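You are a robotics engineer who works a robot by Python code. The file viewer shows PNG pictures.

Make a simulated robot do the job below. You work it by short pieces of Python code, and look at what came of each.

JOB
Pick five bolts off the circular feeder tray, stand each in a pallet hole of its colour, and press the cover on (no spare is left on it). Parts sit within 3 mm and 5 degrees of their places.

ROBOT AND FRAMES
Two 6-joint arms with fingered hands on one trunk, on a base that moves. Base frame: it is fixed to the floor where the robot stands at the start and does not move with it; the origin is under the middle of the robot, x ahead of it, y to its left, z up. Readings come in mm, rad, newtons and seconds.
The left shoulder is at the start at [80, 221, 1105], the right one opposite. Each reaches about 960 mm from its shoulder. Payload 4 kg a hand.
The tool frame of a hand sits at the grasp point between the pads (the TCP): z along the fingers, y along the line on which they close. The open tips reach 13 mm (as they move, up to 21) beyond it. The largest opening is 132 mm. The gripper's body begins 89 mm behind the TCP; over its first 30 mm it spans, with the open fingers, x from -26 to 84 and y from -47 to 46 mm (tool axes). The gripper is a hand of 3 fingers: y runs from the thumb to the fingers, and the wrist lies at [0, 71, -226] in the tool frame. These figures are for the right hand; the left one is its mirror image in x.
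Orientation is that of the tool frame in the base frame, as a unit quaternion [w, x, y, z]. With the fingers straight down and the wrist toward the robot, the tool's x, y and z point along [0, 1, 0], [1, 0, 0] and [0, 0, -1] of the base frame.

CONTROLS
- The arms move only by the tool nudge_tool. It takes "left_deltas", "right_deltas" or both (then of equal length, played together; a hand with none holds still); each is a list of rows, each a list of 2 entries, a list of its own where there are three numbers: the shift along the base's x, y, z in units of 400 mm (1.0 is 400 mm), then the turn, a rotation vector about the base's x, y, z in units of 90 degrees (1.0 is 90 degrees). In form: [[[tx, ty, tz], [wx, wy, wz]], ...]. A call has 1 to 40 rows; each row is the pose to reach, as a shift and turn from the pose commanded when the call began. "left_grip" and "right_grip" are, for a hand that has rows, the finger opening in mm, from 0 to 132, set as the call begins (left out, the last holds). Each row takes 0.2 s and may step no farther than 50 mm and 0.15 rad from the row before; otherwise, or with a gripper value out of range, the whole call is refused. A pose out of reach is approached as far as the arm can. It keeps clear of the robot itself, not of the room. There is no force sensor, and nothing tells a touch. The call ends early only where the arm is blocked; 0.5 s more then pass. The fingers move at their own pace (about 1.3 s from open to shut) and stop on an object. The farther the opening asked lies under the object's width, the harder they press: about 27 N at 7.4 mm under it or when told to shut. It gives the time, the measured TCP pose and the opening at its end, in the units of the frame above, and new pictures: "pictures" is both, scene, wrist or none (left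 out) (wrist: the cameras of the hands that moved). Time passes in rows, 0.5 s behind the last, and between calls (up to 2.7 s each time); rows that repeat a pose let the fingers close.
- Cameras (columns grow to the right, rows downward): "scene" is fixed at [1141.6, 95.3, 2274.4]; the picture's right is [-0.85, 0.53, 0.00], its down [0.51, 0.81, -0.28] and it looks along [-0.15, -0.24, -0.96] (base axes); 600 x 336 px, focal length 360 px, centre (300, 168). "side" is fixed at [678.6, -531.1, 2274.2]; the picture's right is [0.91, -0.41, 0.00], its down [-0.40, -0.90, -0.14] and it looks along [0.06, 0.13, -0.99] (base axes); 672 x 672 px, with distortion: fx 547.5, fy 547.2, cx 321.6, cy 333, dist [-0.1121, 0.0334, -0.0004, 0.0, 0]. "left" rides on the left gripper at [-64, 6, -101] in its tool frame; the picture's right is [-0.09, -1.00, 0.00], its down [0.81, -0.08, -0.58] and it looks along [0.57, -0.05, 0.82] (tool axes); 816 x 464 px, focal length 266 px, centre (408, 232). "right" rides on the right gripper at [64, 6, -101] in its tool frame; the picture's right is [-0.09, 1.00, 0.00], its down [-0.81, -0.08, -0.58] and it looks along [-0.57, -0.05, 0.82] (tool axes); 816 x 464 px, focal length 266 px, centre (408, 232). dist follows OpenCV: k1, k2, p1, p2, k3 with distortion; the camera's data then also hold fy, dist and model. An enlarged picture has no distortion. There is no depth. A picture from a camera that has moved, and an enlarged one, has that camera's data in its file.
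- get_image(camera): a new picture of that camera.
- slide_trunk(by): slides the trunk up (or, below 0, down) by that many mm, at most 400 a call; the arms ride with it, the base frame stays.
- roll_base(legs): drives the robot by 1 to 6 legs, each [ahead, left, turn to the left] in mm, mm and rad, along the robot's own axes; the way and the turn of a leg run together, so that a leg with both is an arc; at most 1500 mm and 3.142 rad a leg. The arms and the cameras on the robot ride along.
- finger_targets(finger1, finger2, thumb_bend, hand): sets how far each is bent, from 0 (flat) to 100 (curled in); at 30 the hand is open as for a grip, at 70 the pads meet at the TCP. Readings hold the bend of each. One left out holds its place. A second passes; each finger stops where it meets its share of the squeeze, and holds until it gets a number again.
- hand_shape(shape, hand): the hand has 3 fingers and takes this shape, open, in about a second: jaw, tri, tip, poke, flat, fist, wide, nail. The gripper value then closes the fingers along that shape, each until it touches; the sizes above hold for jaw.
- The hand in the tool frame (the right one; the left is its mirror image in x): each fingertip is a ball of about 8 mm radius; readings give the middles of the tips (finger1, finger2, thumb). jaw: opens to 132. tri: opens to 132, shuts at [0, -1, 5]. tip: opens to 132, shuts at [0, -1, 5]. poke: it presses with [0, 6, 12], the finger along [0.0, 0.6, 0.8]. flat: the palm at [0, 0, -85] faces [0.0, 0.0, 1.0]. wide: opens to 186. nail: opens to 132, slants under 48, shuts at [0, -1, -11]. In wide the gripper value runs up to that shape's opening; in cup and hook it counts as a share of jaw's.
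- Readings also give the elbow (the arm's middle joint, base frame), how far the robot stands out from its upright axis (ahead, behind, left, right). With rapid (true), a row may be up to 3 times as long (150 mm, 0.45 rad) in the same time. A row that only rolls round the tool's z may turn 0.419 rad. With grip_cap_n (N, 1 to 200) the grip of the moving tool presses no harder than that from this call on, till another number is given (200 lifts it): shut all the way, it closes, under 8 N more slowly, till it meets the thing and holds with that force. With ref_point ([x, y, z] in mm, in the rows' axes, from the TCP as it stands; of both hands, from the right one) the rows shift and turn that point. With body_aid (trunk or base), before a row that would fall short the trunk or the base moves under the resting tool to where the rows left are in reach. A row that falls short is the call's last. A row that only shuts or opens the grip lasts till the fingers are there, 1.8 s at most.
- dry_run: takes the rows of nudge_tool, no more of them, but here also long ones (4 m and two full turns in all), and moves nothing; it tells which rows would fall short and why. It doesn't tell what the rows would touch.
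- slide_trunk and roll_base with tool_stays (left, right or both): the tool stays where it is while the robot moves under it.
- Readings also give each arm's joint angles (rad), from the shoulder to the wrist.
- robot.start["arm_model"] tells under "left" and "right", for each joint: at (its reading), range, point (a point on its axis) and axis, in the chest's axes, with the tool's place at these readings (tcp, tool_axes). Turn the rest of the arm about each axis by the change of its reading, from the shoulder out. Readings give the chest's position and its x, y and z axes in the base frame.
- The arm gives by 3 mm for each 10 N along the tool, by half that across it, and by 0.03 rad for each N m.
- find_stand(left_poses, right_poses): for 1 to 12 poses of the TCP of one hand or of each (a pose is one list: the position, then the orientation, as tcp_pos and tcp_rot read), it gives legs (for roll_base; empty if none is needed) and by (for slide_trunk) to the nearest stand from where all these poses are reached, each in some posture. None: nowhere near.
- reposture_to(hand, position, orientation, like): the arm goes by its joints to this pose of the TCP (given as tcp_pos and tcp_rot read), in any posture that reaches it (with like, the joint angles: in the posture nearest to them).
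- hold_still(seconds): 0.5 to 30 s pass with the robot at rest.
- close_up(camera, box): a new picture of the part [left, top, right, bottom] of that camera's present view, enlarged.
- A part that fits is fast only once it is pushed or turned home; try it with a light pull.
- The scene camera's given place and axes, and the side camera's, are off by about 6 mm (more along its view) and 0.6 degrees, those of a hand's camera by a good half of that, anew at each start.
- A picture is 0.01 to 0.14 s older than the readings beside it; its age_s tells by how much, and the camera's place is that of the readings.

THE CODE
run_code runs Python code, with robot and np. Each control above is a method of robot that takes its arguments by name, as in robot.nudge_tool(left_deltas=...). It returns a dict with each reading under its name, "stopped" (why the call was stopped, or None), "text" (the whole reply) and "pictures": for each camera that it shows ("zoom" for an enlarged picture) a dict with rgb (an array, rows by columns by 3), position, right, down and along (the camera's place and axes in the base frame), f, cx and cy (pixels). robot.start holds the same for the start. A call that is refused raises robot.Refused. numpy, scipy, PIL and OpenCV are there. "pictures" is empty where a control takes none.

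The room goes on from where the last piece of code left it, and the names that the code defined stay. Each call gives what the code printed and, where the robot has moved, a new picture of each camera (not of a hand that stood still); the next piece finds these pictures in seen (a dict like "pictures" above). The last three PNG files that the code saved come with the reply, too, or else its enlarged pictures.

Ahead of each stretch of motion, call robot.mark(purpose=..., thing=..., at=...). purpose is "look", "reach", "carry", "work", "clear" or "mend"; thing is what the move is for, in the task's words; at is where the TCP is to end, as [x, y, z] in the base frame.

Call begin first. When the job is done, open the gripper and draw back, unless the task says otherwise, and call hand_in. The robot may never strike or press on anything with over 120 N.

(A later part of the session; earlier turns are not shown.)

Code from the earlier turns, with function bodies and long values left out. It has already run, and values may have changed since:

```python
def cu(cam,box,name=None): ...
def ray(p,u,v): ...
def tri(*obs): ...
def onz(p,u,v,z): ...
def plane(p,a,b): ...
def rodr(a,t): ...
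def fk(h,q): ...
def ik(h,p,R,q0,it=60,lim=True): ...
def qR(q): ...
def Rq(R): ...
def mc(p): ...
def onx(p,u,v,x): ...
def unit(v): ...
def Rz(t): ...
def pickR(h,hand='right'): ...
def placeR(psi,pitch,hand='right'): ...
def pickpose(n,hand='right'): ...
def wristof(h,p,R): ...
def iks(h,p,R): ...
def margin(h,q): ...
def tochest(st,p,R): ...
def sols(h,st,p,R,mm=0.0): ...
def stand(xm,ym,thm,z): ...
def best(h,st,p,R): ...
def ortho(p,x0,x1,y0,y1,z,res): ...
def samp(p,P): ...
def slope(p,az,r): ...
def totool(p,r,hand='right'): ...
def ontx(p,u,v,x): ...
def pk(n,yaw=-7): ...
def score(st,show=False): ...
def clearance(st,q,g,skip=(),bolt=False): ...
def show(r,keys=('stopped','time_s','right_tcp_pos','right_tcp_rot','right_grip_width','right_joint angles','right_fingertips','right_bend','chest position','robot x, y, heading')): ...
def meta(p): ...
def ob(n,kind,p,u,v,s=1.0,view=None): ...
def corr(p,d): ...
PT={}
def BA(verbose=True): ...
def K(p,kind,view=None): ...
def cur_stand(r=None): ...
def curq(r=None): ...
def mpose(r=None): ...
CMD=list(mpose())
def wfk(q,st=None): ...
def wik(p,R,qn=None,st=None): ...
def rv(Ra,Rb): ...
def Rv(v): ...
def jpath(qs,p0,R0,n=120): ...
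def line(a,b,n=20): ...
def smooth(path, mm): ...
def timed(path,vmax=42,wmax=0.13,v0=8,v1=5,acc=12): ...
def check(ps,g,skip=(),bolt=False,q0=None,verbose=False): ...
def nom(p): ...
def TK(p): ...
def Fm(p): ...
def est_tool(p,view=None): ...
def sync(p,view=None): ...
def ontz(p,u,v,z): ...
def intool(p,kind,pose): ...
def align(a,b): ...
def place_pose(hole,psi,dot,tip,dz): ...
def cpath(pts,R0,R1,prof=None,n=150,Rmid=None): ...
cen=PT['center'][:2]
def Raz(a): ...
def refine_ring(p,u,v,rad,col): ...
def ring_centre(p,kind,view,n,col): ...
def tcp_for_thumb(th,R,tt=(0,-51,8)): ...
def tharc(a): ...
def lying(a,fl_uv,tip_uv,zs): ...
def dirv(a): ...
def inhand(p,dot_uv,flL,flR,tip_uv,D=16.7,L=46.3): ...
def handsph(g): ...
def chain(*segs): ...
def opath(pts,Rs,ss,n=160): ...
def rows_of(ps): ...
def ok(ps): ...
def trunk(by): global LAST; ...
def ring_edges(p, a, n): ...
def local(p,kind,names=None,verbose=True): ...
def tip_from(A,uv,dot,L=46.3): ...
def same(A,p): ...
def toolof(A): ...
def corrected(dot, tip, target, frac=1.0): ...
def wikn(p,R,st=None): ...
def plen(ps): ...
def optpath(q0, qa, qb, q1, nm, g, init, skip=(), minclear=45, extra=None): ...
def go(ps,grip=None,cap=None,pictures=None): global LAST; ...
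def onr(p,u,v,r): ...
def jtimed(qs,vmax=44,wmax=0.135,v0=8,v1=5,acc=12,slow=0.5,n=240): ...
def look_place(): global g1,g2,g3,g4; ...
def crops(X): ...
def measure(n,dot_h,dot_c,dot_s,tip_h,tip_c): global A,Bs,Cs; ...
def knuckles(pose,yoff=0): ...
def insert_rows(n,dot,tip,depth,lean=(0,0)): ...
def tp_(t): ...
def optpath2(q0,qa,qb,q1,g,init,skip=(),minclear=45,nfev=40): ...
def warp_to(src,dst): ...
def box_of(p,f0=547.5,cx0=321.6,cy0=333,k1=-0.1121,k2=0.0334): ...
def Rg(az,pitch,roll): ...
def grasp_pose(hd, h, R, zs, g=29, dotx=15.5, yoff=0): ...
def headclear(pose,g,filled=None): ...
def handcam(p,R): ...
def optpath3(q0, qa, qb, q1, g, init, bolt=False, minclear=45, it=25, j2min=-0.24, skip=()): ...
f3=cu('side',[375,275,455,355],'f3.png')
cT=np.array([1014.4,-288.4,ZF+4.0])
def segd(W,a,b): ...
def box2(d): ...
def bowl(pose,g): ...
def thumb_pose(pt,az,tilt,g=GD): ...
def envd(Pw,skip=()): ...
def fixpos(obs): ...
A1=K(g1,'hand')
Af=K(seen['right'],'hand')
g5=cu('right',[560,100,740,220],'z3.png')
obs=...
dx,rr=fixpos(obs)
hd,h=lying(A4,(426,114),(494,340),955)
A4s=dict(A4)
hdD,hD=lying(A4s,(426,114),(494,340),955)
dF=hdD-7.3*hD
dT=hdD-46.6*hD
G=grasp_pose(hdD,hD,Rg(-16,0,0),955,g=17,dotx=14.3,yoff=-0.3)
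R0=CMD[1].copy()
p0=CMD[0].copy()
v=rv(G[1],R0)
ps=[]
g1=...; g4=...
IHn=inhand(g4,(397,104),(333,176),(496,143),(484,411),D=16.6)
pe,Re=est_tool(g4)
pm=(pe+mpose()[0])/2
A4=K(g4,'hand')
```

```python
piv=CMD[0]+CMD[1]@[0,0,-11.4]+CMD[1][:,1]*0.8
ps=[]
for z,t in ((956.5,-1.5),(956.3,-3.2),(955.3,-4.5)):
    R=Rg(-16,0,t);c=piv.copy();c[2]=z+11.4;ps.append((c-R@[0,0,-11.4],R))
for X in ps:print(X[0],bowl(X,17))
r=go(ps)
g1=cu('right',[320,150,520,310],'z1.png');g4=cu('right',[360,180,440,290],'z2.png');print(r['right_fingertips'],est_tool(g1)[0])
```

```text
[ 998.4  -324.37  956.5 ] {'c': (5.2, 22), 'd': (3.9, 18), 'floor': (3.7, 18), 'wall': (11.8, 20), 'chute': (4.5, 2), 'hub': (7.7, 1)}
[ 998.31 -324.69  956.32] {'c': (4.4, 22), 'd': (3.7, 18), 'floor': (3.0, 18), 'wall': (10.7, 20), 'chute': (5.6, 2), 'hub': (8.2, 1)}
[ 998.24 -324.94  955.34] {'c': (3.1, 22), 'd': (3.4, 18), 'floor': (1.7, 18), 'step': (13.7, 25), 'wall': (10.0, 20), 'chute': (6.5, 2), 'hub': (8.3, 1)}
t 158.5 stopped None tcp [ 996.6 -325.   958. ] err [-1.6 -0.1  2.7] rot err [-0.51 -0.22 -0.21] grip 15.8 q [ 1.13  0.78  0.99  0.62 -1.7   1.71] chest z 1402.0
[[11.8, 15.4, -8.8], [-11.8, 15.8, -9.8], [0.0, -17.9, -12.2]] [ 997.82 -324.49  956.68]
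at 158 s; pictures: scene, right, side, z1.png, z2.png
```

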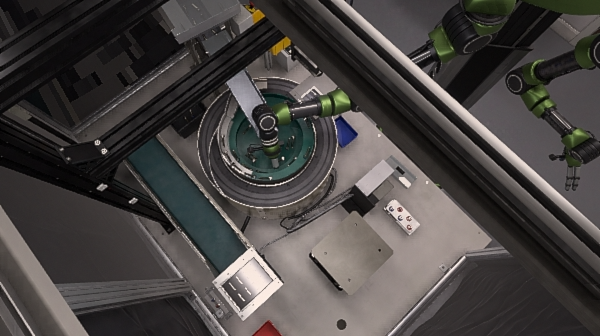

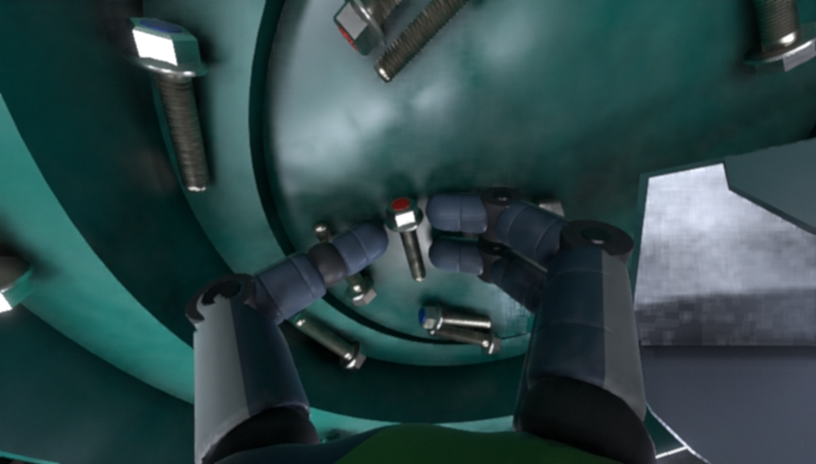

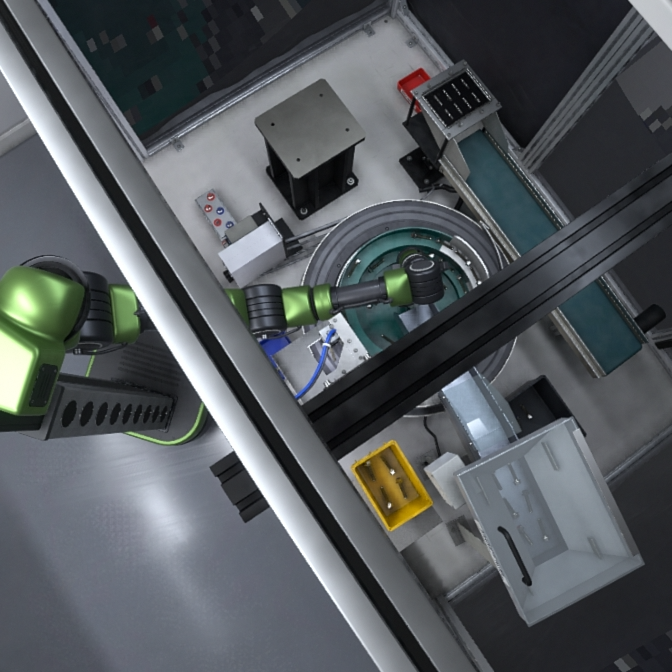

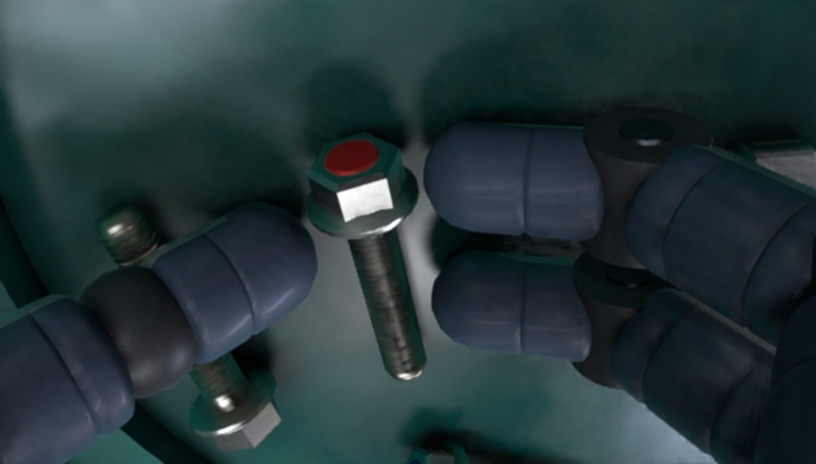

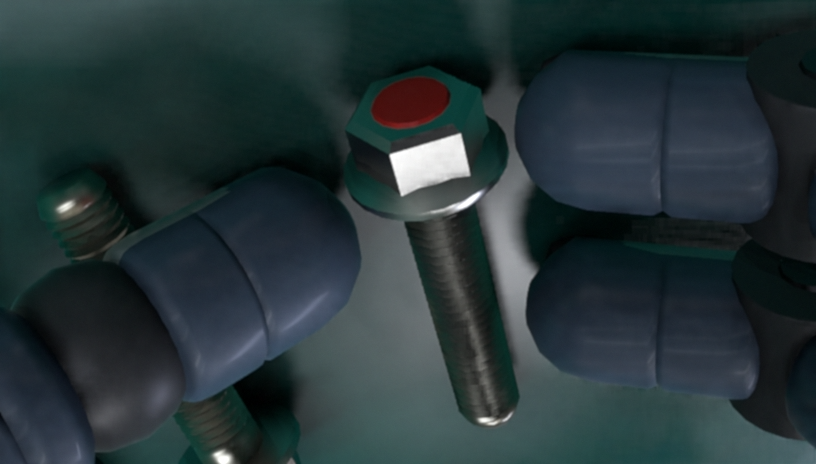

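```python
xh=unit(CMD[1][:,0]*[1,1,0]);p0=CMD[0].copy();R=CMD[1].copy()
ps=[(p0+0.6*xh+[0,0,3.6],R),(p0+1.6*xh+[0,0,3.4],R),(p0+1.6*xh+[0,0,2.0],R)]
r=go(ps)
g1=cu('right',[320,150,520,310],'z1.png');print(r['right_fingertips'],est_tool(g1)[0])
```

```text
t 159.6 stopped None tcp [ 998.4 -325.2  957. ] err [-1.4  0.2 -0.3] rot err [-0.49 -0.11 -0.22] grip 17.6 q [ 1.13  0.78  0.98  0.62 -1.7   1.71] chest z 1402.2
[[11.7, 18.3, -9.3], [-11.9, 18.3, -9.6], [0.0, -17.9, -12.2]] [ 999.73 -326.59  958.05]
at 160 s; pictures: scene, side, z1.png
```

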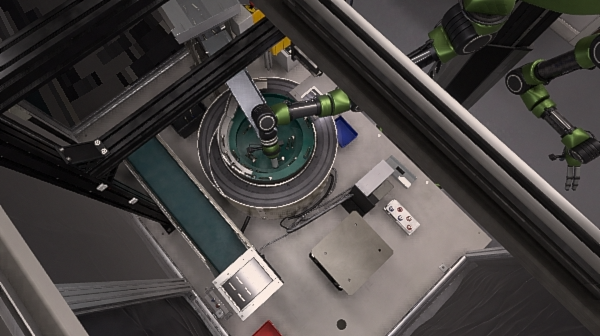

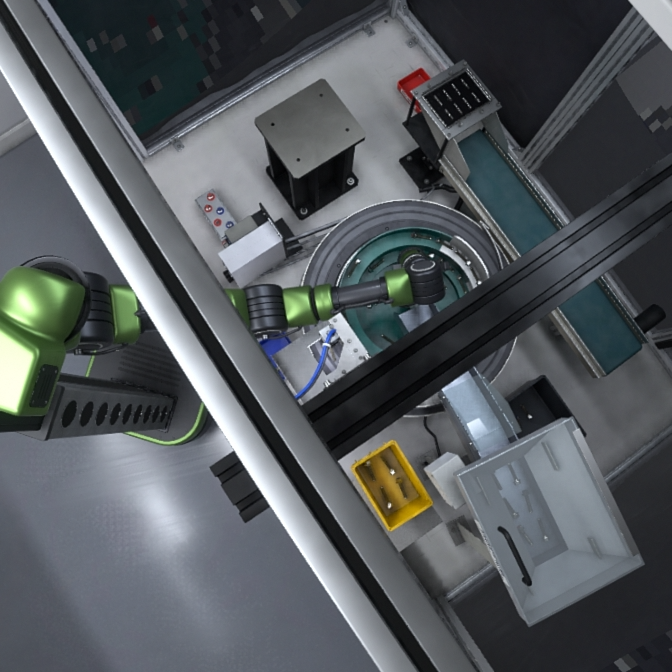

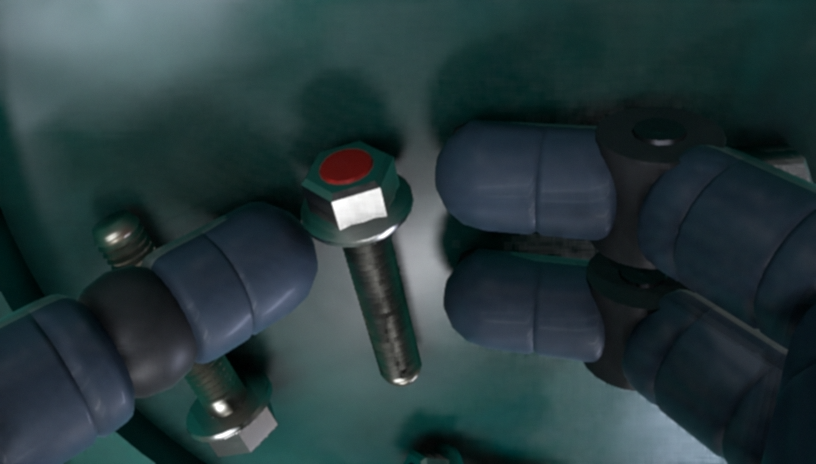

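```python
tg=(CMD[0]+[0,0,-0.6],CMD[1])
r=go([tg]*2,grip=0,cap=5)
g1=cu('right',[320,150,520,310],'z1.png');g4=cu('right',[360,180,440,290],'z2.png');print(r['right_fingertips'],est_tool(g1)[0])
```

```text
t 160.8 stopped None tcp [ 998.6 -325.3  956.7] err [-1.2  0.1 -0. ] rot err [-0.4  -0.24 -0.21] grip 6.1 q [ 1.13  0.78  0.98  0.62 -1.7   1.71] chest z 1402.2
[[11.8, 13.6, -10.1], [-11.8, 9.6, -10.6], [0.3, -10.1, -12.1]] [ 999.91 -326.66  957.72]
at 161 s; pictures: scene, right, side, z1.png, z2.png
```

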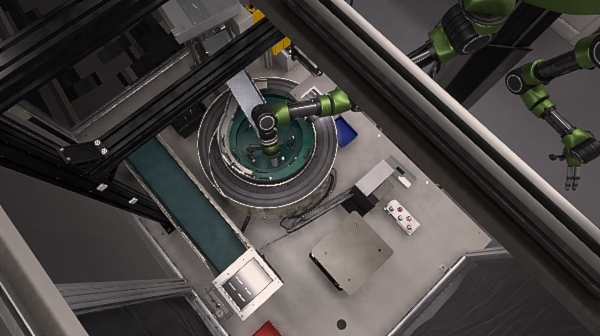

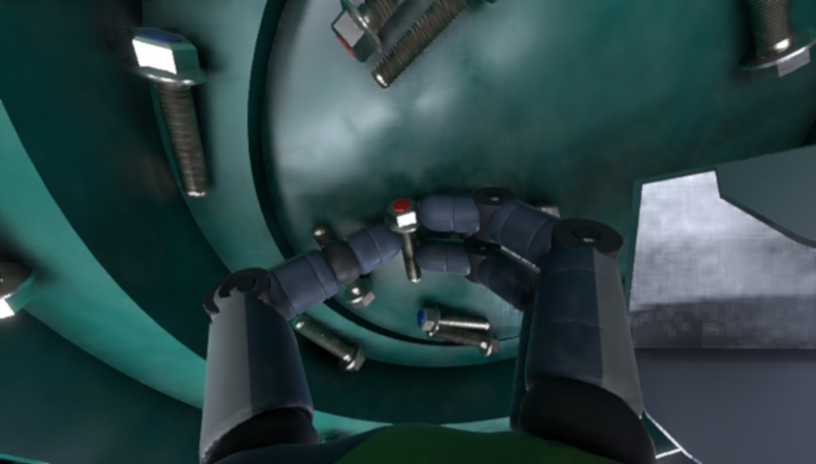

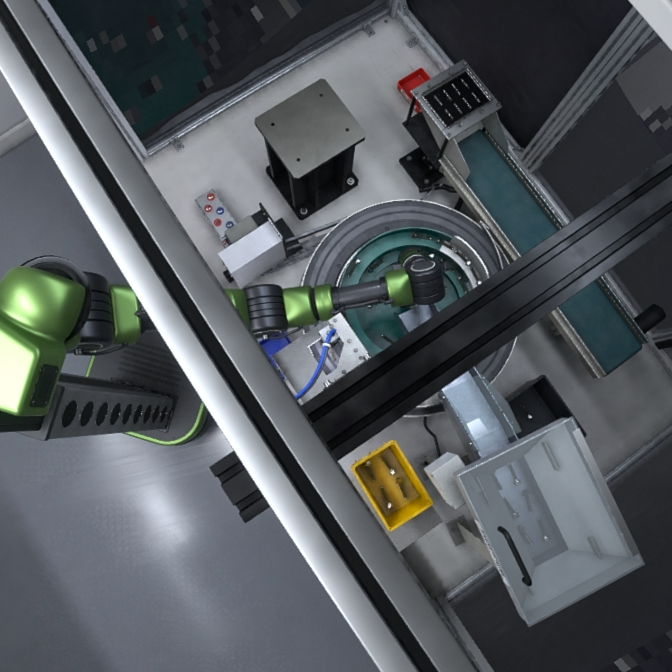

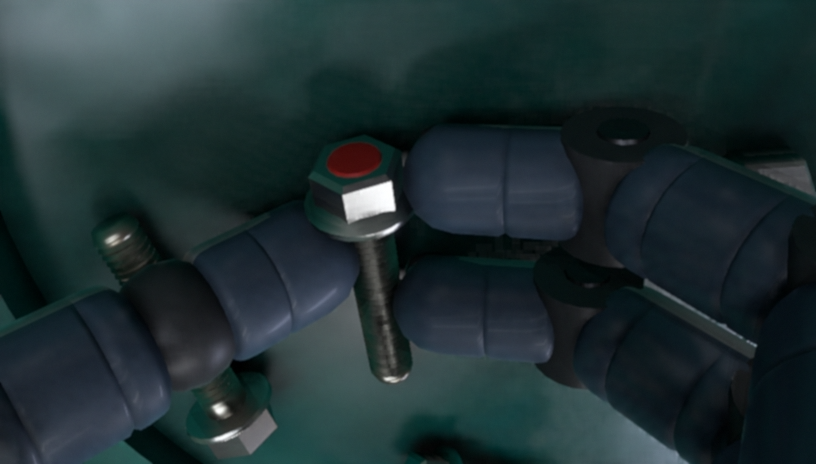

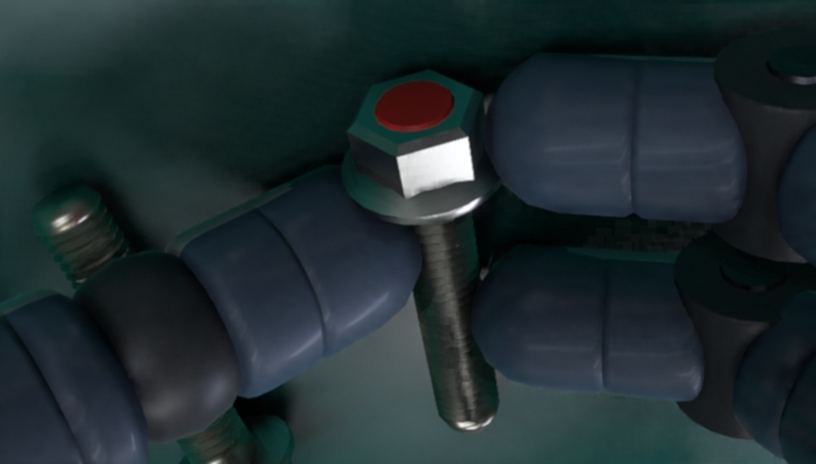

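```python
robot.mark(purpose='carry',thing='red bolt',at=list(map(float,(PT['Rnear']+[0,0,35]).round())))
ps=[(CMD[0]+[0,0,z],CMD[1]) for z in (-1.2,2,5,10,16,22)]
print([bowl(X,7).get('chute') for X in ps])
if ok(ps):
    r=go(ps)
g1=cu('right',[320,150,520,310],'z1.png');g4=cu('right',[365,180,445,310],'z2.png');print(r['right_fingertips'])
```

```text
[(8.1, 2), (8.1, 2), (8.1, 2), (8.1, 2), (8.1, 2), (8.1, 2)]
every row is in reach
t 162.5 stopped None tcp [ 999.  -326.7  977.8] err [-0.8 -1.3 -0.9] rot err [-0.38 -0.13 -0.33] grip 5.3 q [ 1.13  0.79  1.03  0.62 -1.74  1.74] chest z 1401.8
[[11.8, 13.6, -10.1], [-11.8, 9.6, -10.6], [0.3, -10.1, -12.1]]
at 162 s; pictures: scene, right, side, z1.png, z2.png
```

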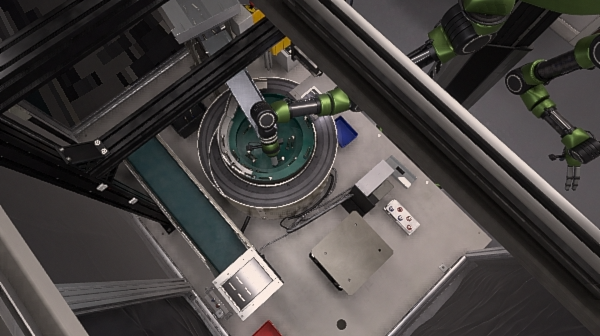

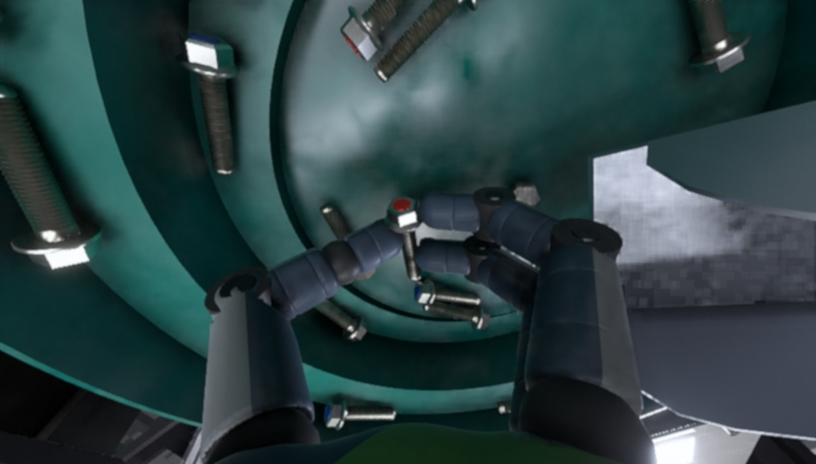

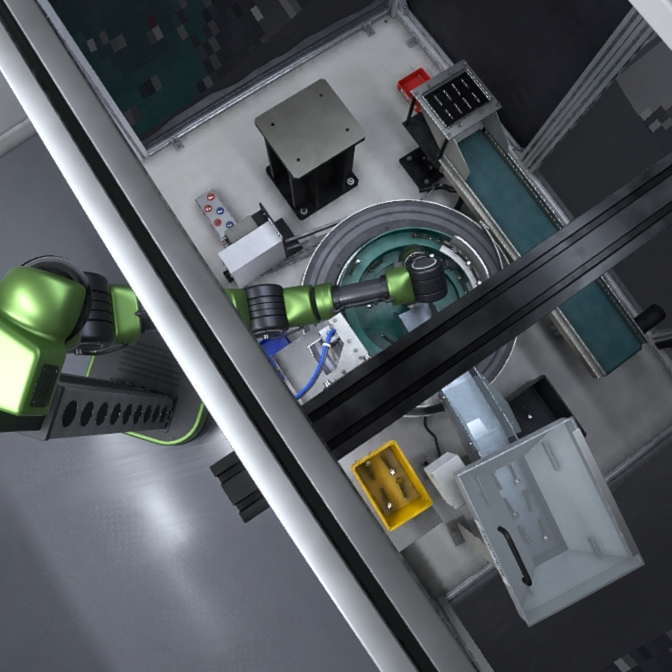

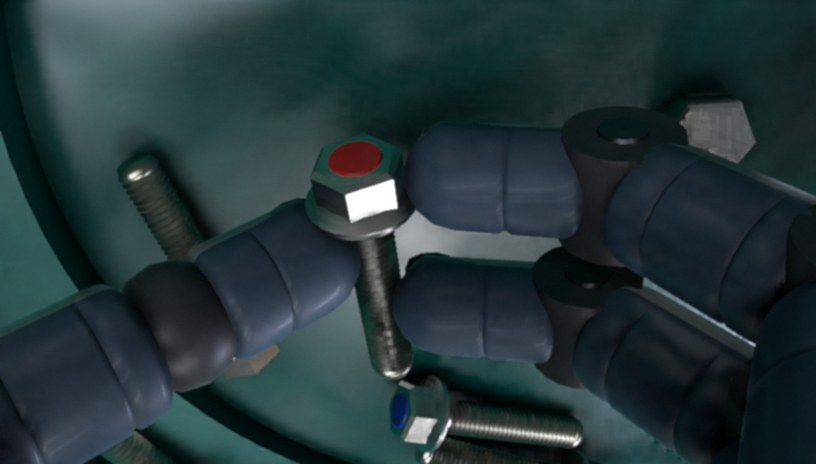

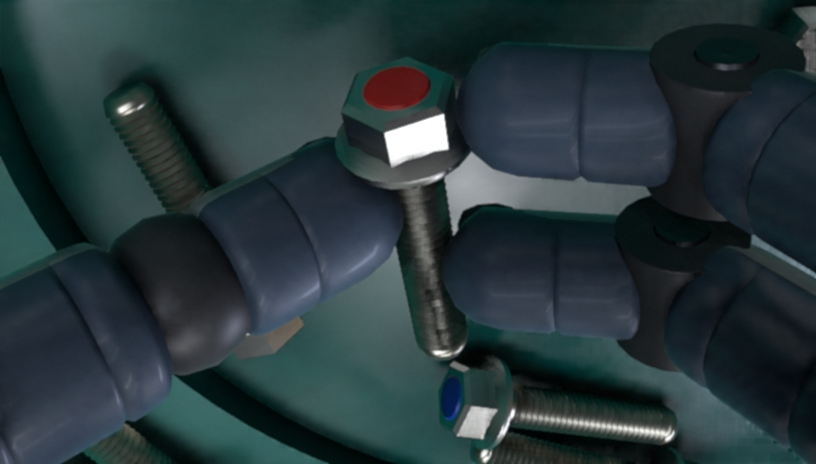

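```python
inhand(g4,(397,88),(335,146),(474,133),(443,346),D=16.45)
T=TK(g4);dot=onz(T,397,88,-10.5);o,d=ray(T,443,346);b=(o-dot)@d;t=-b+np.sqrt(b*b-((o-dot)@(o-dot)-46.5**2));IH=[dot,o+t*d];print(IH,unit(IH[1]-IH[0]))
st=cur_stand()
for psi in (-20,-15,-10,-6,-2,2,6):
    X=place_pose(PT['Rnear'],psi,*IH,-8);q=wik(*X)
    if q is None:print(psi,'none');continue
    f=lambda X,g:{n:(round(float(v[0]),1),v[1]) for n,v in clearance(st,q,g).items() if v[0]<20 and n not in('heads',)}
    print(psi,q,headclear(X,8),'|open',headclear(X,22),f(X,22),knuckles(X).min())
```

```text
dot [ 16.83  -0.81 -12.  ] tip [-29.09   1.02  -6.35] axis [-0.99  0.04  0.12]
[array([ 16.01,  -0.92, -10.5 ]), array([-30.16,   0.97,  -5.25])] [-0.99  0.04  0.11]
-20 none
-15 [-0.6   0.29  0.34  1.17  1.22  1.09] (-1.7, 'Rmid', 23) |open (-1.9, 'Rmid', 25) {'table': (15.4, 49), 'cover': (19.6, 29), 'pallet': (1.6, 31)} 0.8
-10 [-0.59  0.17  0.55  1.11  1.13  1.04] (-0.2, 'Rmid', 23) |open (-1.0, 'Rmid', 25) {'table': (15.4, 49), 'pallet': (1.6, 31)} 0.8
-6 [-0.57  0.11  0.64  1.05  1.06  1.04] (1.9, 'Rmid', 23) |open (0.5, 'Rmid', 25) {'table': (15.4, 49), 'cover': (17.6, 33), 'pallet': (1.2, 28)} 0.8
-2 [-0.55  0.06  0.71  0.97  1.    1.06] (4.6, 'Rmid', 23) |open (2.5, 'Rmid', 25) {'table': (15.4, 49), 'cover': (15.9, 33), 'pallet': (1.1, 28)} 0.8
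2 [-0.52  0.01  0.77  0.88  0.94  1.1 ] (7.5, 'Rmid', 23) |open (5.0, 'Rmid', 25) {'table': (15.4, 49), 'cover': (14.5, 17), 'pallet': (1.1, 28)} 0.8
6 [-0.49 -0.03  0.81  0.77  0.88  1.16] (10.3, 'Rmid', 25) |open (7.8, 'Rmid', 25) {'table': (15.4, 49), 'cover': (8.2, 52), 'pallet': (1.1, 28)} 0.8
at 162 s; pictures: none, as the robot has not moved
```

```python
hov=place_pose(PT['Rnear'],2,*IH,16)
q0=curq();q1=wik(*hov)
qa=[wikn(CMD[0]+[-3,5,28],Rg(-17,1,-4)),wikn(CMD[0]+[-20,30,72],Rg(-21,3,-5))]
qb=[wik(hov[0]+[4,10,60],hov[1],q1)]
mid=[np.array(x) for x in ([0.78,0.05,2.26,0.68,-1.48,1.72],[0.2,-0.22,2.02,0.82,-0.55,1.15],[-0.25,-0.22,1.55,1.0,0.25,0.75])]
qs=[q0]+qa+mid+qb+[q1]
for q in qs:print(q,wfk(q)[0].round())
ps=jtimed(qs,vmax=42,wmax=0.125);ps[-1]=hov
check(ps,7,bolt=True,verbose=True);good=ok(ps)
q=q0;cl=[]
for p,R in ps:
    q=wik(p,R,q);cl.append(min((round(v[0]),n) for n,v in clearance(cur_stand(),q,7,(),True).items()))
print(cl);print([bowl(X,7) for X in ps[:4]])
```

```text
[ 1.13  0.79  1.03  0.62 -1.74  1.74] [ 998. -326.  978.]
[ 1.13  0.78  1.12  0.64 -1.79  1.8 ] [ 997. -320. 1007.]
[ 1.09  0.72  1.36  0.62 -1.86  1.97] [ 980. -295. 1051.]
[ 0.78  0.05  2.26  0.68 -1.48  1.72] [ 851. -101. 1069.]
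[ 0.2  -0.22  2.02  0.82 -0.55  1.15] [ 772.  114. 1002.]
[-0.25 -0.22  1.55  1.    0.25  0.75] [688. 151. 875.]
[-0.52 -0.17  1.28  1.13  0.75  0.73] [636. 121. 819.]
[-0.52 -0.07  0.96  0.95  0.87  0.99] [632. 111. 759.]
0 [ 1.13  0.79  1.05  0.64 -1.77  1.76] [ 999. -323.  992.]
1 [ 1.13  0.78  1.14  0.65 -1.81  1.82] [ 997. -317. 1016.]
2 [ 1.1   0.74  1.3   0.63 -1.85  1.94] [ 985. -300. 1046.]
3 [ 1.05  0.64  1.55  0.6  -1.87  2.04] [ 961. -274. 1064.]
4 [ 1.01  0.51  1.78  0.6  -1.85  2.05] [ 932. -245. 1067.]
5 [ 0.97  0.4   1.94  0.61 -1.8   2.01] [ 909. -220. 1066.]
6 [ 0.94  0.3   2.06  0.62 -1.74  1.95] [ 891. -194. 1065.]
7 [ 0.89  0.21  2.15  0.64 -1.67  1.88] [ 876. -166. 1066.]
8 [ 0.84  0.13  2.22  0.66 -1.59  1.81] [ 863. -137. 1068.]
9 [ 0.78  0.05  2.26  0.68 -1.49  1.73] [ 852. -104. 1069.]
10 [ 0.71 -0.01  2.28  0.7  -1.37  1.64] [ 842.  -66. 1069.]
11 [ 0.62 -0.07  2.27  0.72 -1.23  1.55] [ 832.  -27. 1067.]
12 [ 0.53 -0.12  2.24  0.74 -1.08  1.46] [ 821.   12. 1060.]
13 [ 0.43 -0.16  2.19  0.77 -0.92  1.37] [ 808.   49. 1049.]
14 [ 0.32 -0.19  2.12  0.79 -0.75  1.27] [ 792.   83. 1031.]
15 [ 0.22 -0.22  2.04  0.82 -0.58  1.16] [ 775.  111. 1007.]
16 [ 0.12 -0.23  1.94  0.88 -0.41  1.02] [756. 133. 980.]
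17 [ 0.03 -0.24  1.84  0.92 -0.25  0.92] [741. 144. 951.]
18 [-0.04 -0.24  1.76  0.92 -0.13  0.87] [728. 149. 928.]
19 [-0.1  -0.23  1.69  0.92 -0.02  0.85] [717. 151. 909.]
20 [-0.17 -0.23  1.62  0.92  0.1   0.83] [704. 153. 893.]
21 [-0.27 -0.22  1.53  0.94  0.28  0.82] [684. 153. 875.]
22 [-0.4  -0.2   1.43  1.06  0.52  0.73] [658. 141. 851.]
23 [-0.51 -0.17  1.3   1.13  0.73  0.72] [638. 122. 822.]
24 [-0.54 -0.12  1.13  1.07  0.83  0.83] [631. 113. 791.]
25 [-0.53 -0.09  1.02  0.99  0.86  0.93] [631. 111. 769.]
26 [-0.52 -0.07  0.96  0.95  0.87  0.99] [632. 111. 759.]
rows 27 joint margin (np.float64(0.137), 3) max joint step 0.24 end q [-0.52 -0.07  0.96  0.95  0.87  0.99] {'sensor': (19, 'row', 0, 'sph', 11), 'beam': (41, 'row', 1, 'sph', 17), 'bracket': (27, 'row', 1, 'sph', 12), 'wall': (29, 'row', 4, 'sph', 53), 'track': (21, 'row', 0, 'sph', 38), 'floor': (25, 'row', 0, 'sph', 53), 'drum': (40, 'row', 0, 'sph', 53), 'chute': (10, 'row', 0, 'sph', 20), 'cable': (59, 'row', 2, 'sph', 12), 'ped': (33, 'row', 14, 'sph', 53), 'grey': (44, 'row', 26, 'sph', 26), 'heads': (-7, 'row', 26, 'sph', 53), 'green': (41, 'row', 26, 'sph', 20), 'wire': (36, 'row', 26, 'sph', 20), 'cover': (31, 'row', 26, 'sph', 17), 'pallet': (11, 'row', 26, 'sph', 53), 'table': (39, 'row', 26, 'sph', 49), 'handle': (59, 'row', 26, 'sph', 17)}
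every row is in reach
[(10, 'chute'), (20, 'sensor'), (29, 'bracket'), (41, 'bracket'), (29, 'wall'), (29, 'wall'), (49, 'wall'), (61, 'ring'), (63, 'ring'), (77, 'ring'), (88, 'ped'), (57, 'ped'), (42, 'ped'), (35, 'ped'), (33, 'ped'), (43, 'ped'), (54, 'ped'), (63, 'plate'), (60, 'plate'), (61, 'ctrl'), (60, 'grey'), (58, 'grey'), (53, 'grey'), (46, 'wire'), (26, 'heads'), (4, 'heads'), (-7, 'heads')]
[{'chute': (10.2, 2)}, {}, {}, {}]
at 162 s; pictures: scene, side
```

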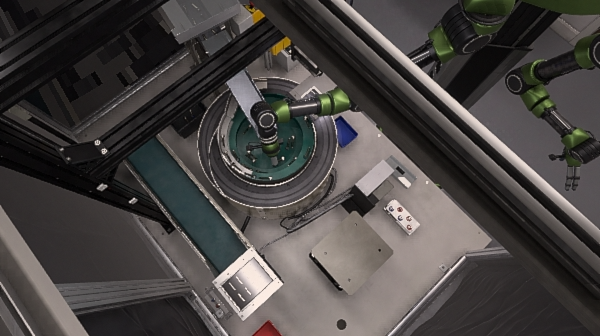

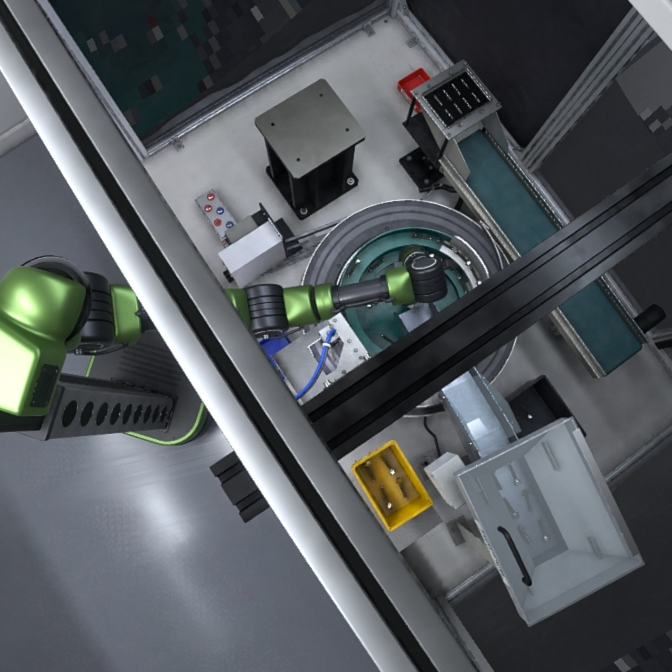

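```python
robot.mark(purpose='carry',thing='red bolt',at=list(map(float,hov[0].round())))
r=go(ps)
print(r['right_fingertips'])
look_place();crops(PT['Rnear']+[0,0,38])
```

```text
t 169.0 stopped None tcp [629.9 110.7 756.4] err [-2.   0.1 -2.2] rot err [ 0.13 -0.2  -0.14] grip 4.7 q [-0.52 -0.07  0.95  0.95  0.88  0.99] chest z 1402.0
[[11.8, 13.6, -10.1], [-11.6, 9.0, -11.0], [0.3, -10.1, -12.1]]
scene crop origin 249 62 scale 8.0
side crop origin 263 296 scale 4.0
at 169 s; pictures: scene, right, side, z1.png, z2.png, z3.png
```

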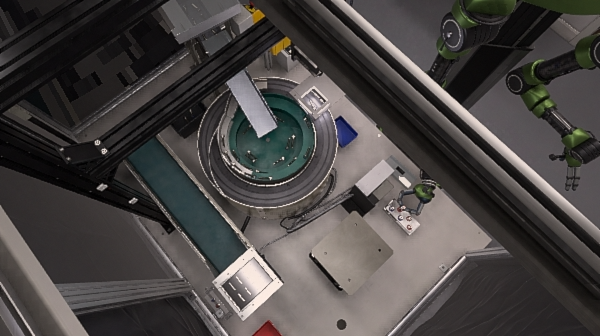

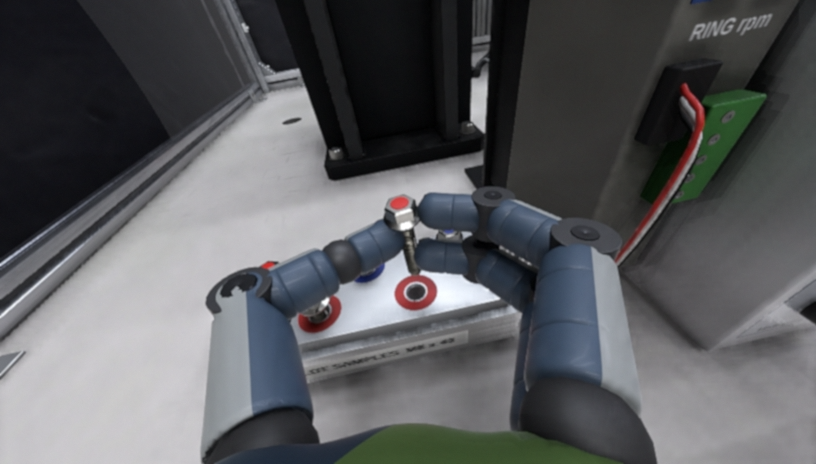

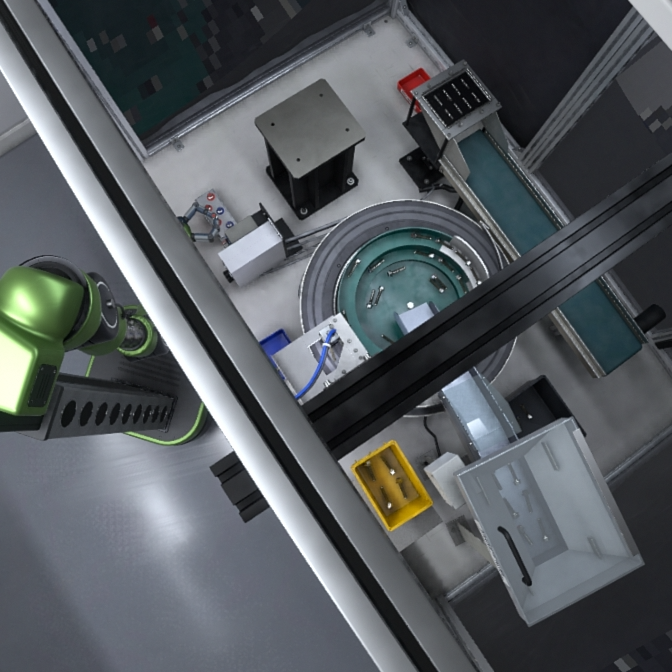

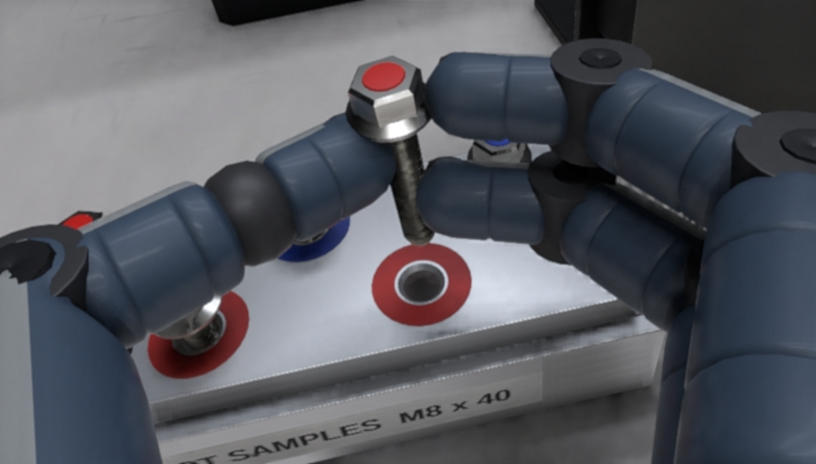

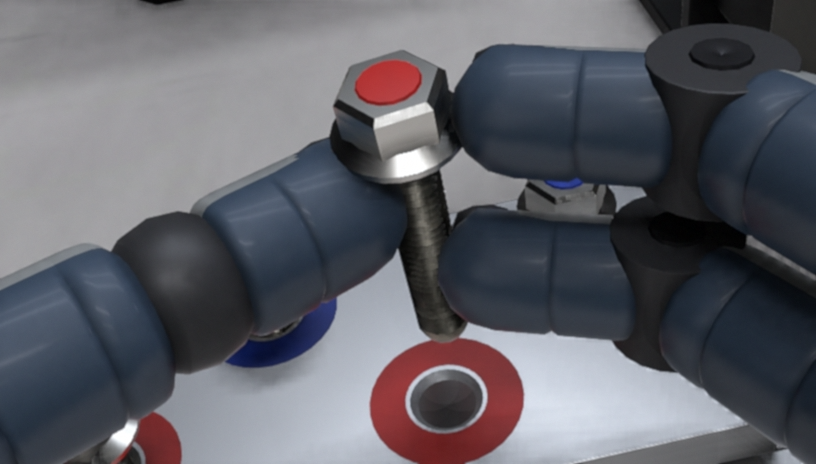

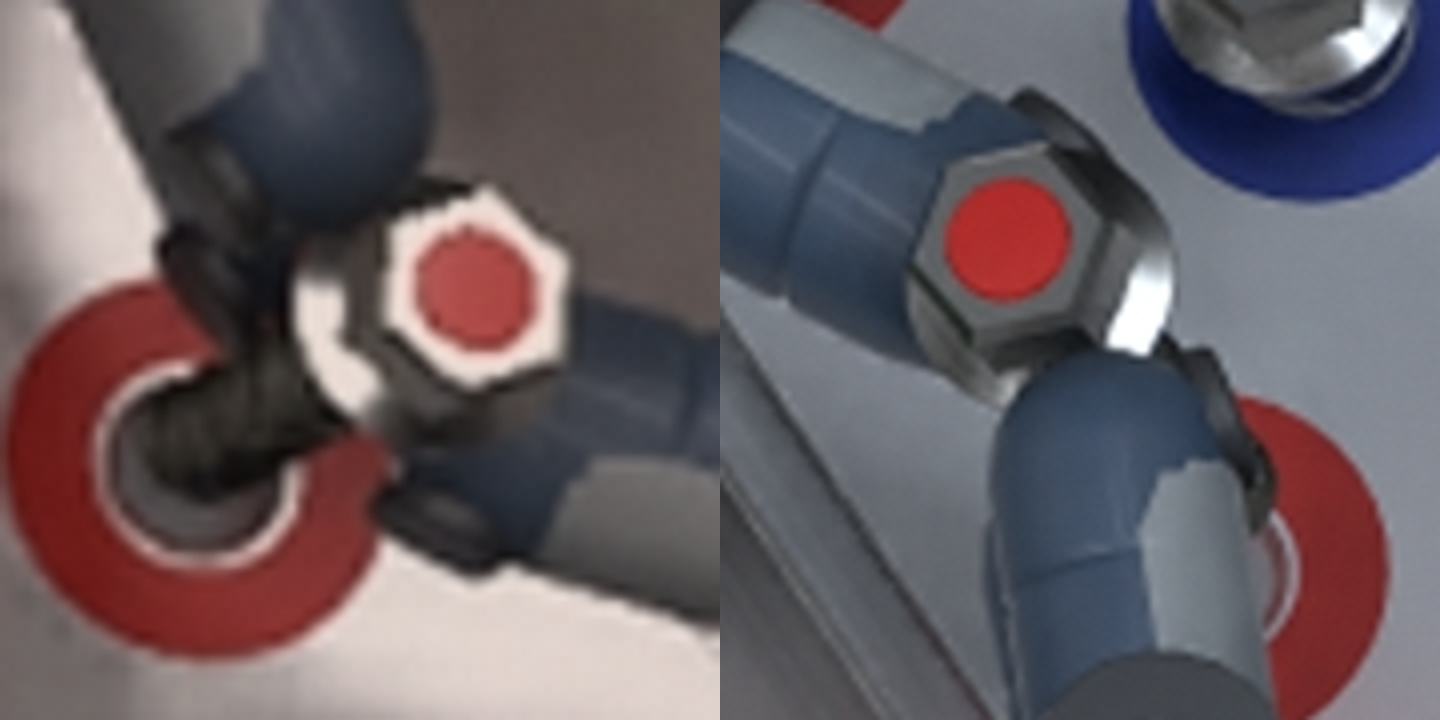

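```python
CMD0=[CMD[0].copy(),CMD[1].copy()]
dot,tip=measure('Rnear',(388.5,82),(308.1,97.85),(334.6,355.35),(443,325),(274.2,116.2))
print(CMD0[0],CMD[0],'axis',unit(tip-dot))
st=cur_stand();q=curq()
for lean in ((0,0),(0,-1.5)):
  for dep in (7,8.5):
    rows=insert_rows('Rnear',dot,tip,dep,lean);X=rows[-1]
    f=lambda X,g:{n:round(float(v[0]),1) for n,v in clearance(st,wik(*X,q),g).items() if v[0]<14 and n not in('heads',)}
    print(lean,dep,X[0],headclear(X,6),f(X,6),'|open',headclear(X,21),f(X,21),knuckles(X).min(),np.degrees(rv(X[1],CMD[1])))
for x in rows: print(x[0])
```

```text
dot [-0.59 -0.29 60.85] [0.1, 0.1, 0.1] tip [ 2.82 -1.25 14.  ] [0.0, 0.0] by length [ 2.35 -1.29 14.55] tool [-0.89 -1.27 -2.36] in hand [ 16.72  -1.92 -10.21] [-29.37   1.14  -1.67]
[631.91 110.58 758.57] [631.02 109.31 756.21] axis [ 0.07 -0.02 -1.  ]
(0, 0) 7 [630.38 109.97 734.51] (10.5, 'Rmid', 23) {'pallet': 1.6} |open (8.0, 'Rmid', 25) {'pallet': 1.6} 1.3 [ 1.21  3.9  -0.  ]
(0, 0) 8.5 [630.38 109.97 733.01] (9.7, 'Rmid', 23) {'pallet': 0.1} |open (7.1, 'Rmid', 25) {'pallet': 0.1} -0.2 [ 1.21  3.9  -0.  ]
(0, -1.5) 7 [630.38 110.71 734.52] (9.4, 'Rmid', 23) {'pallet': 2.5} |open (6.8, 'Rmid', 25) {'pallet': 2.6} 2.2 [-0.29  3.9  -0.1 ]
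(0, -1.5) 8.5 [630.38 110.71 733.02] (8.7, 'Rmid', 23) {'pallet': 1.0} |open (5.9, 'Rmid', 25) {'pallet': 1.1} 0.7 [-0.29  3.9  -0.1 ]
[630.38 110.71 751.8 ]
[630.38 110.71 747.52]
[630.38 110.71 744.02]
[630.38 110.71 741.02]
[630.38 110.71 738.02]
[630.38 110.71 734.22]
[630.38 110.71 733.02]
at 169 s; pictures: none, as the robot has not moved
```

```python
rows=insert_rows('Rnear',dot,tip,7.5,(0,-1))
rows=[(CMD[0]+(rows[0][0]-CMD[0])*[.6,.6,.4],Rv(rv(rows[0][1],CMD[1])*.6)@CMD[1])]+rows
robot.mark(purpose='carry',thing='red bolt',at=list(map(float,rows[-1][0].round())))
r=go(rows)
print(r['right_fingertips'])
look_place();crops(PT['Rnear']+[0,0,25])
```

```text
t 171.0 stopped None tcp [630.  111.9 734.7] err [-0.4  1.4  0.7] rot err [-0.31 -0.19 -0.14] grip 5.1 q [-0.52 -0.04  0.89  0.96  0.85  1.05] chest z 1402.0
[[11.8, 13.6, -10.1], [-11.6, 9.0, -11.0], [0.3, -10.1, -12.1]]
scene crop origin 241 66 scale 8.0
side crop origin 273 314 scale 4.0
at 171 s; pictures: scene, right, side, z1.png, z2.png, z3.png
```

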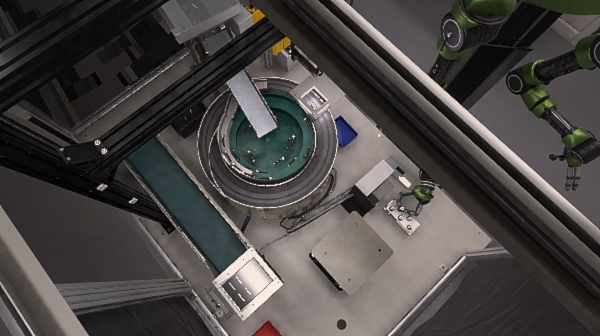

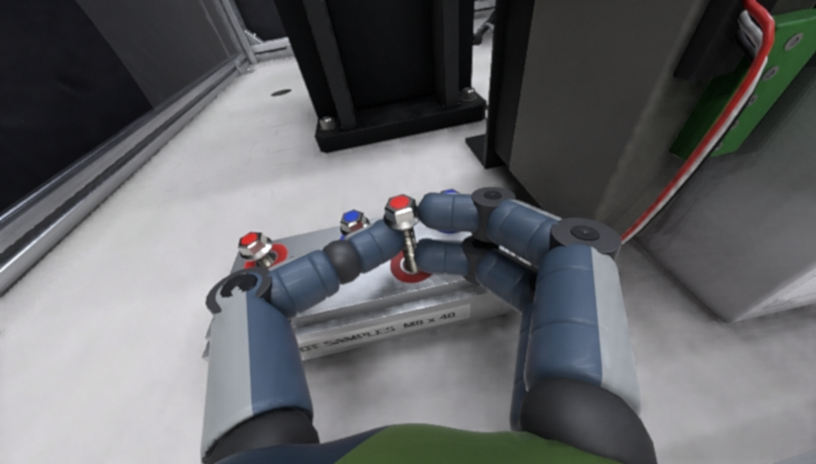

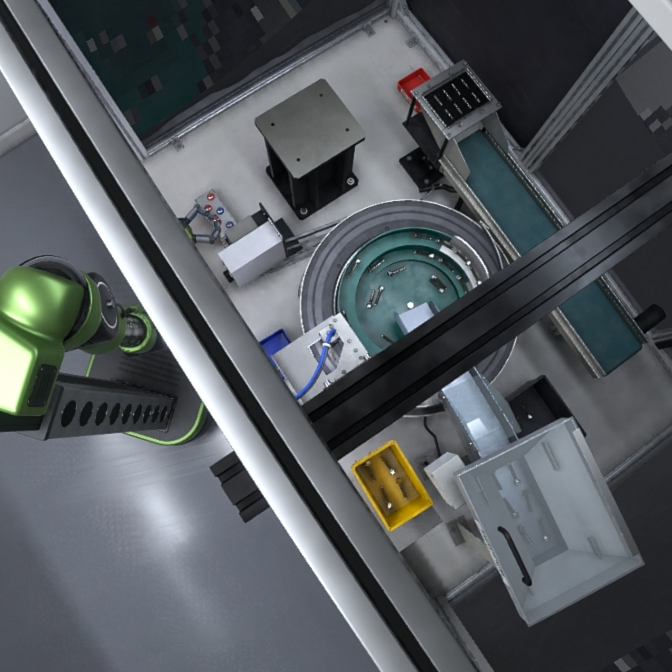

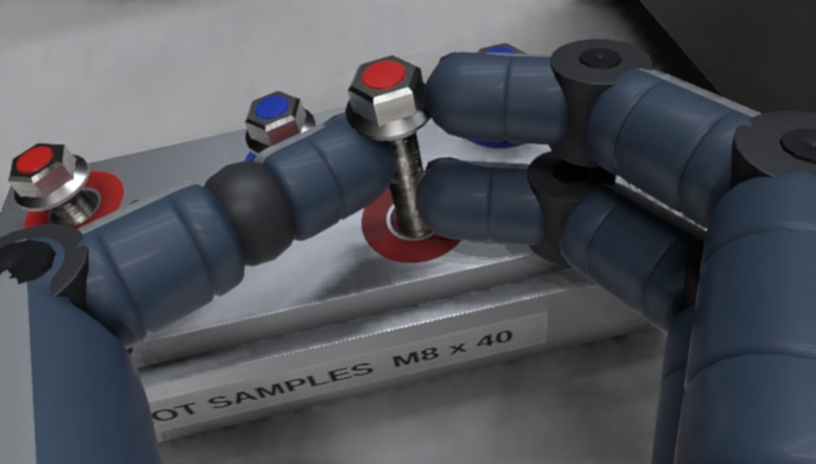

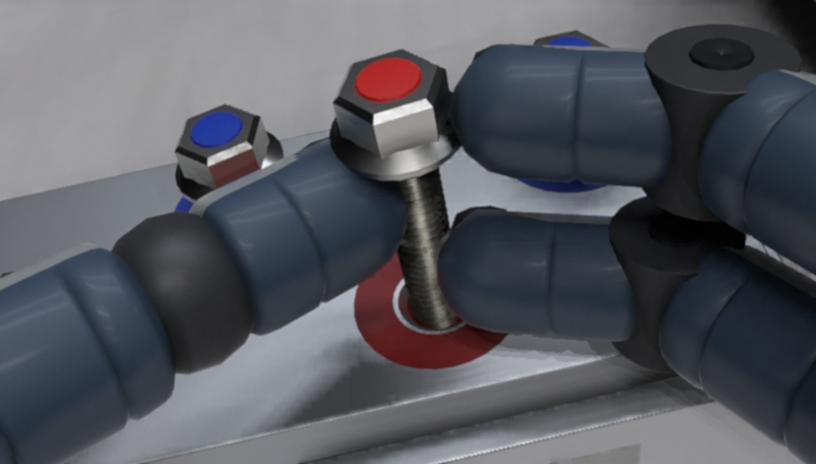

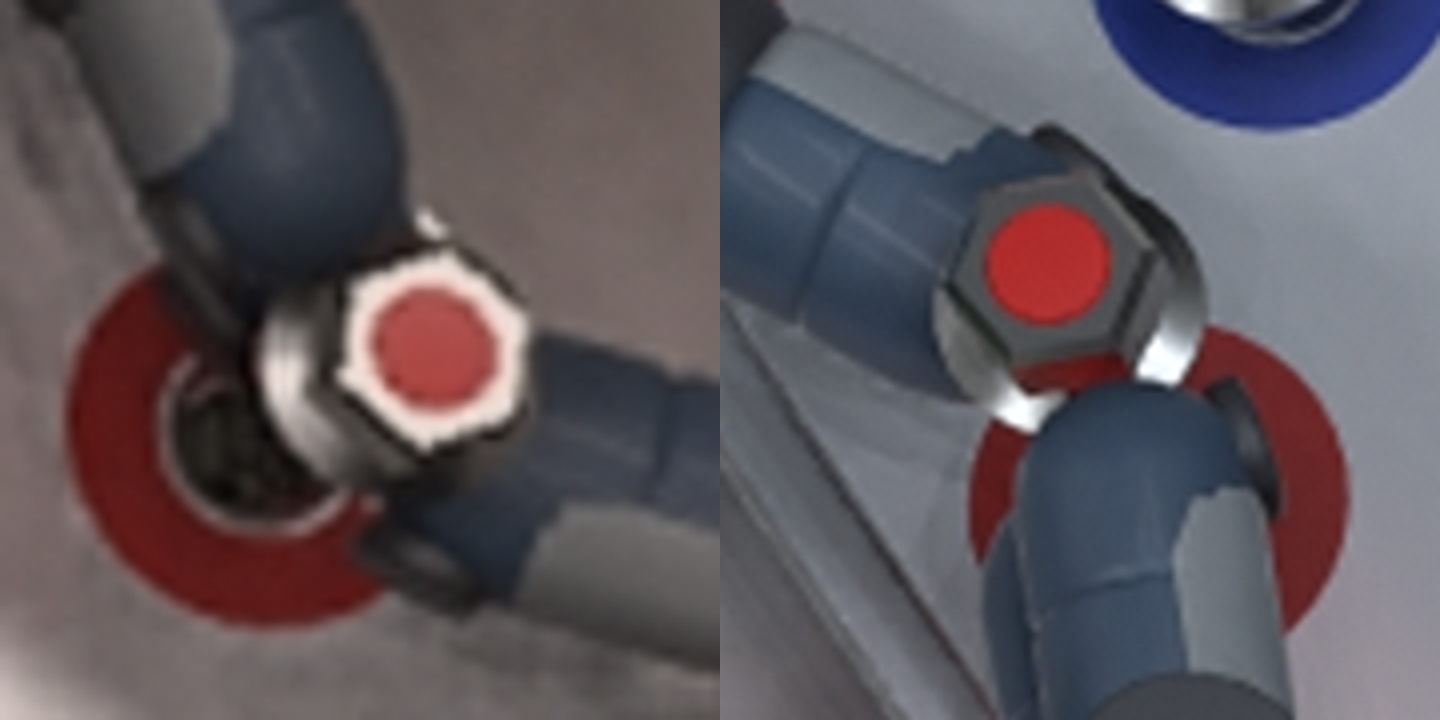

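```python
robot.mark(purpose='clear',thing='red bolt',at=list(map(float,CMD[0].round())))
r=go([tuple(CMD)],grip=23)
look_place();crops(PT['Rnear']+[0,0,12])
```

```text
t 172.2 stopped None tcp [629.9 111.8 734.4] err [-0.5  1.3  0.4] rot err [-0.31 -0.19 -0.14] grip 22.8 q [-0.52 -0.04  0.89  0.96  0.85  1.05] chest z 1402.0
scene crop origin 234 71 scale 8.0
side crop origin 283 332 scale 4.0
at 172 s; pictures: scene, right, side, z1.png, z2.png, z3.png
```

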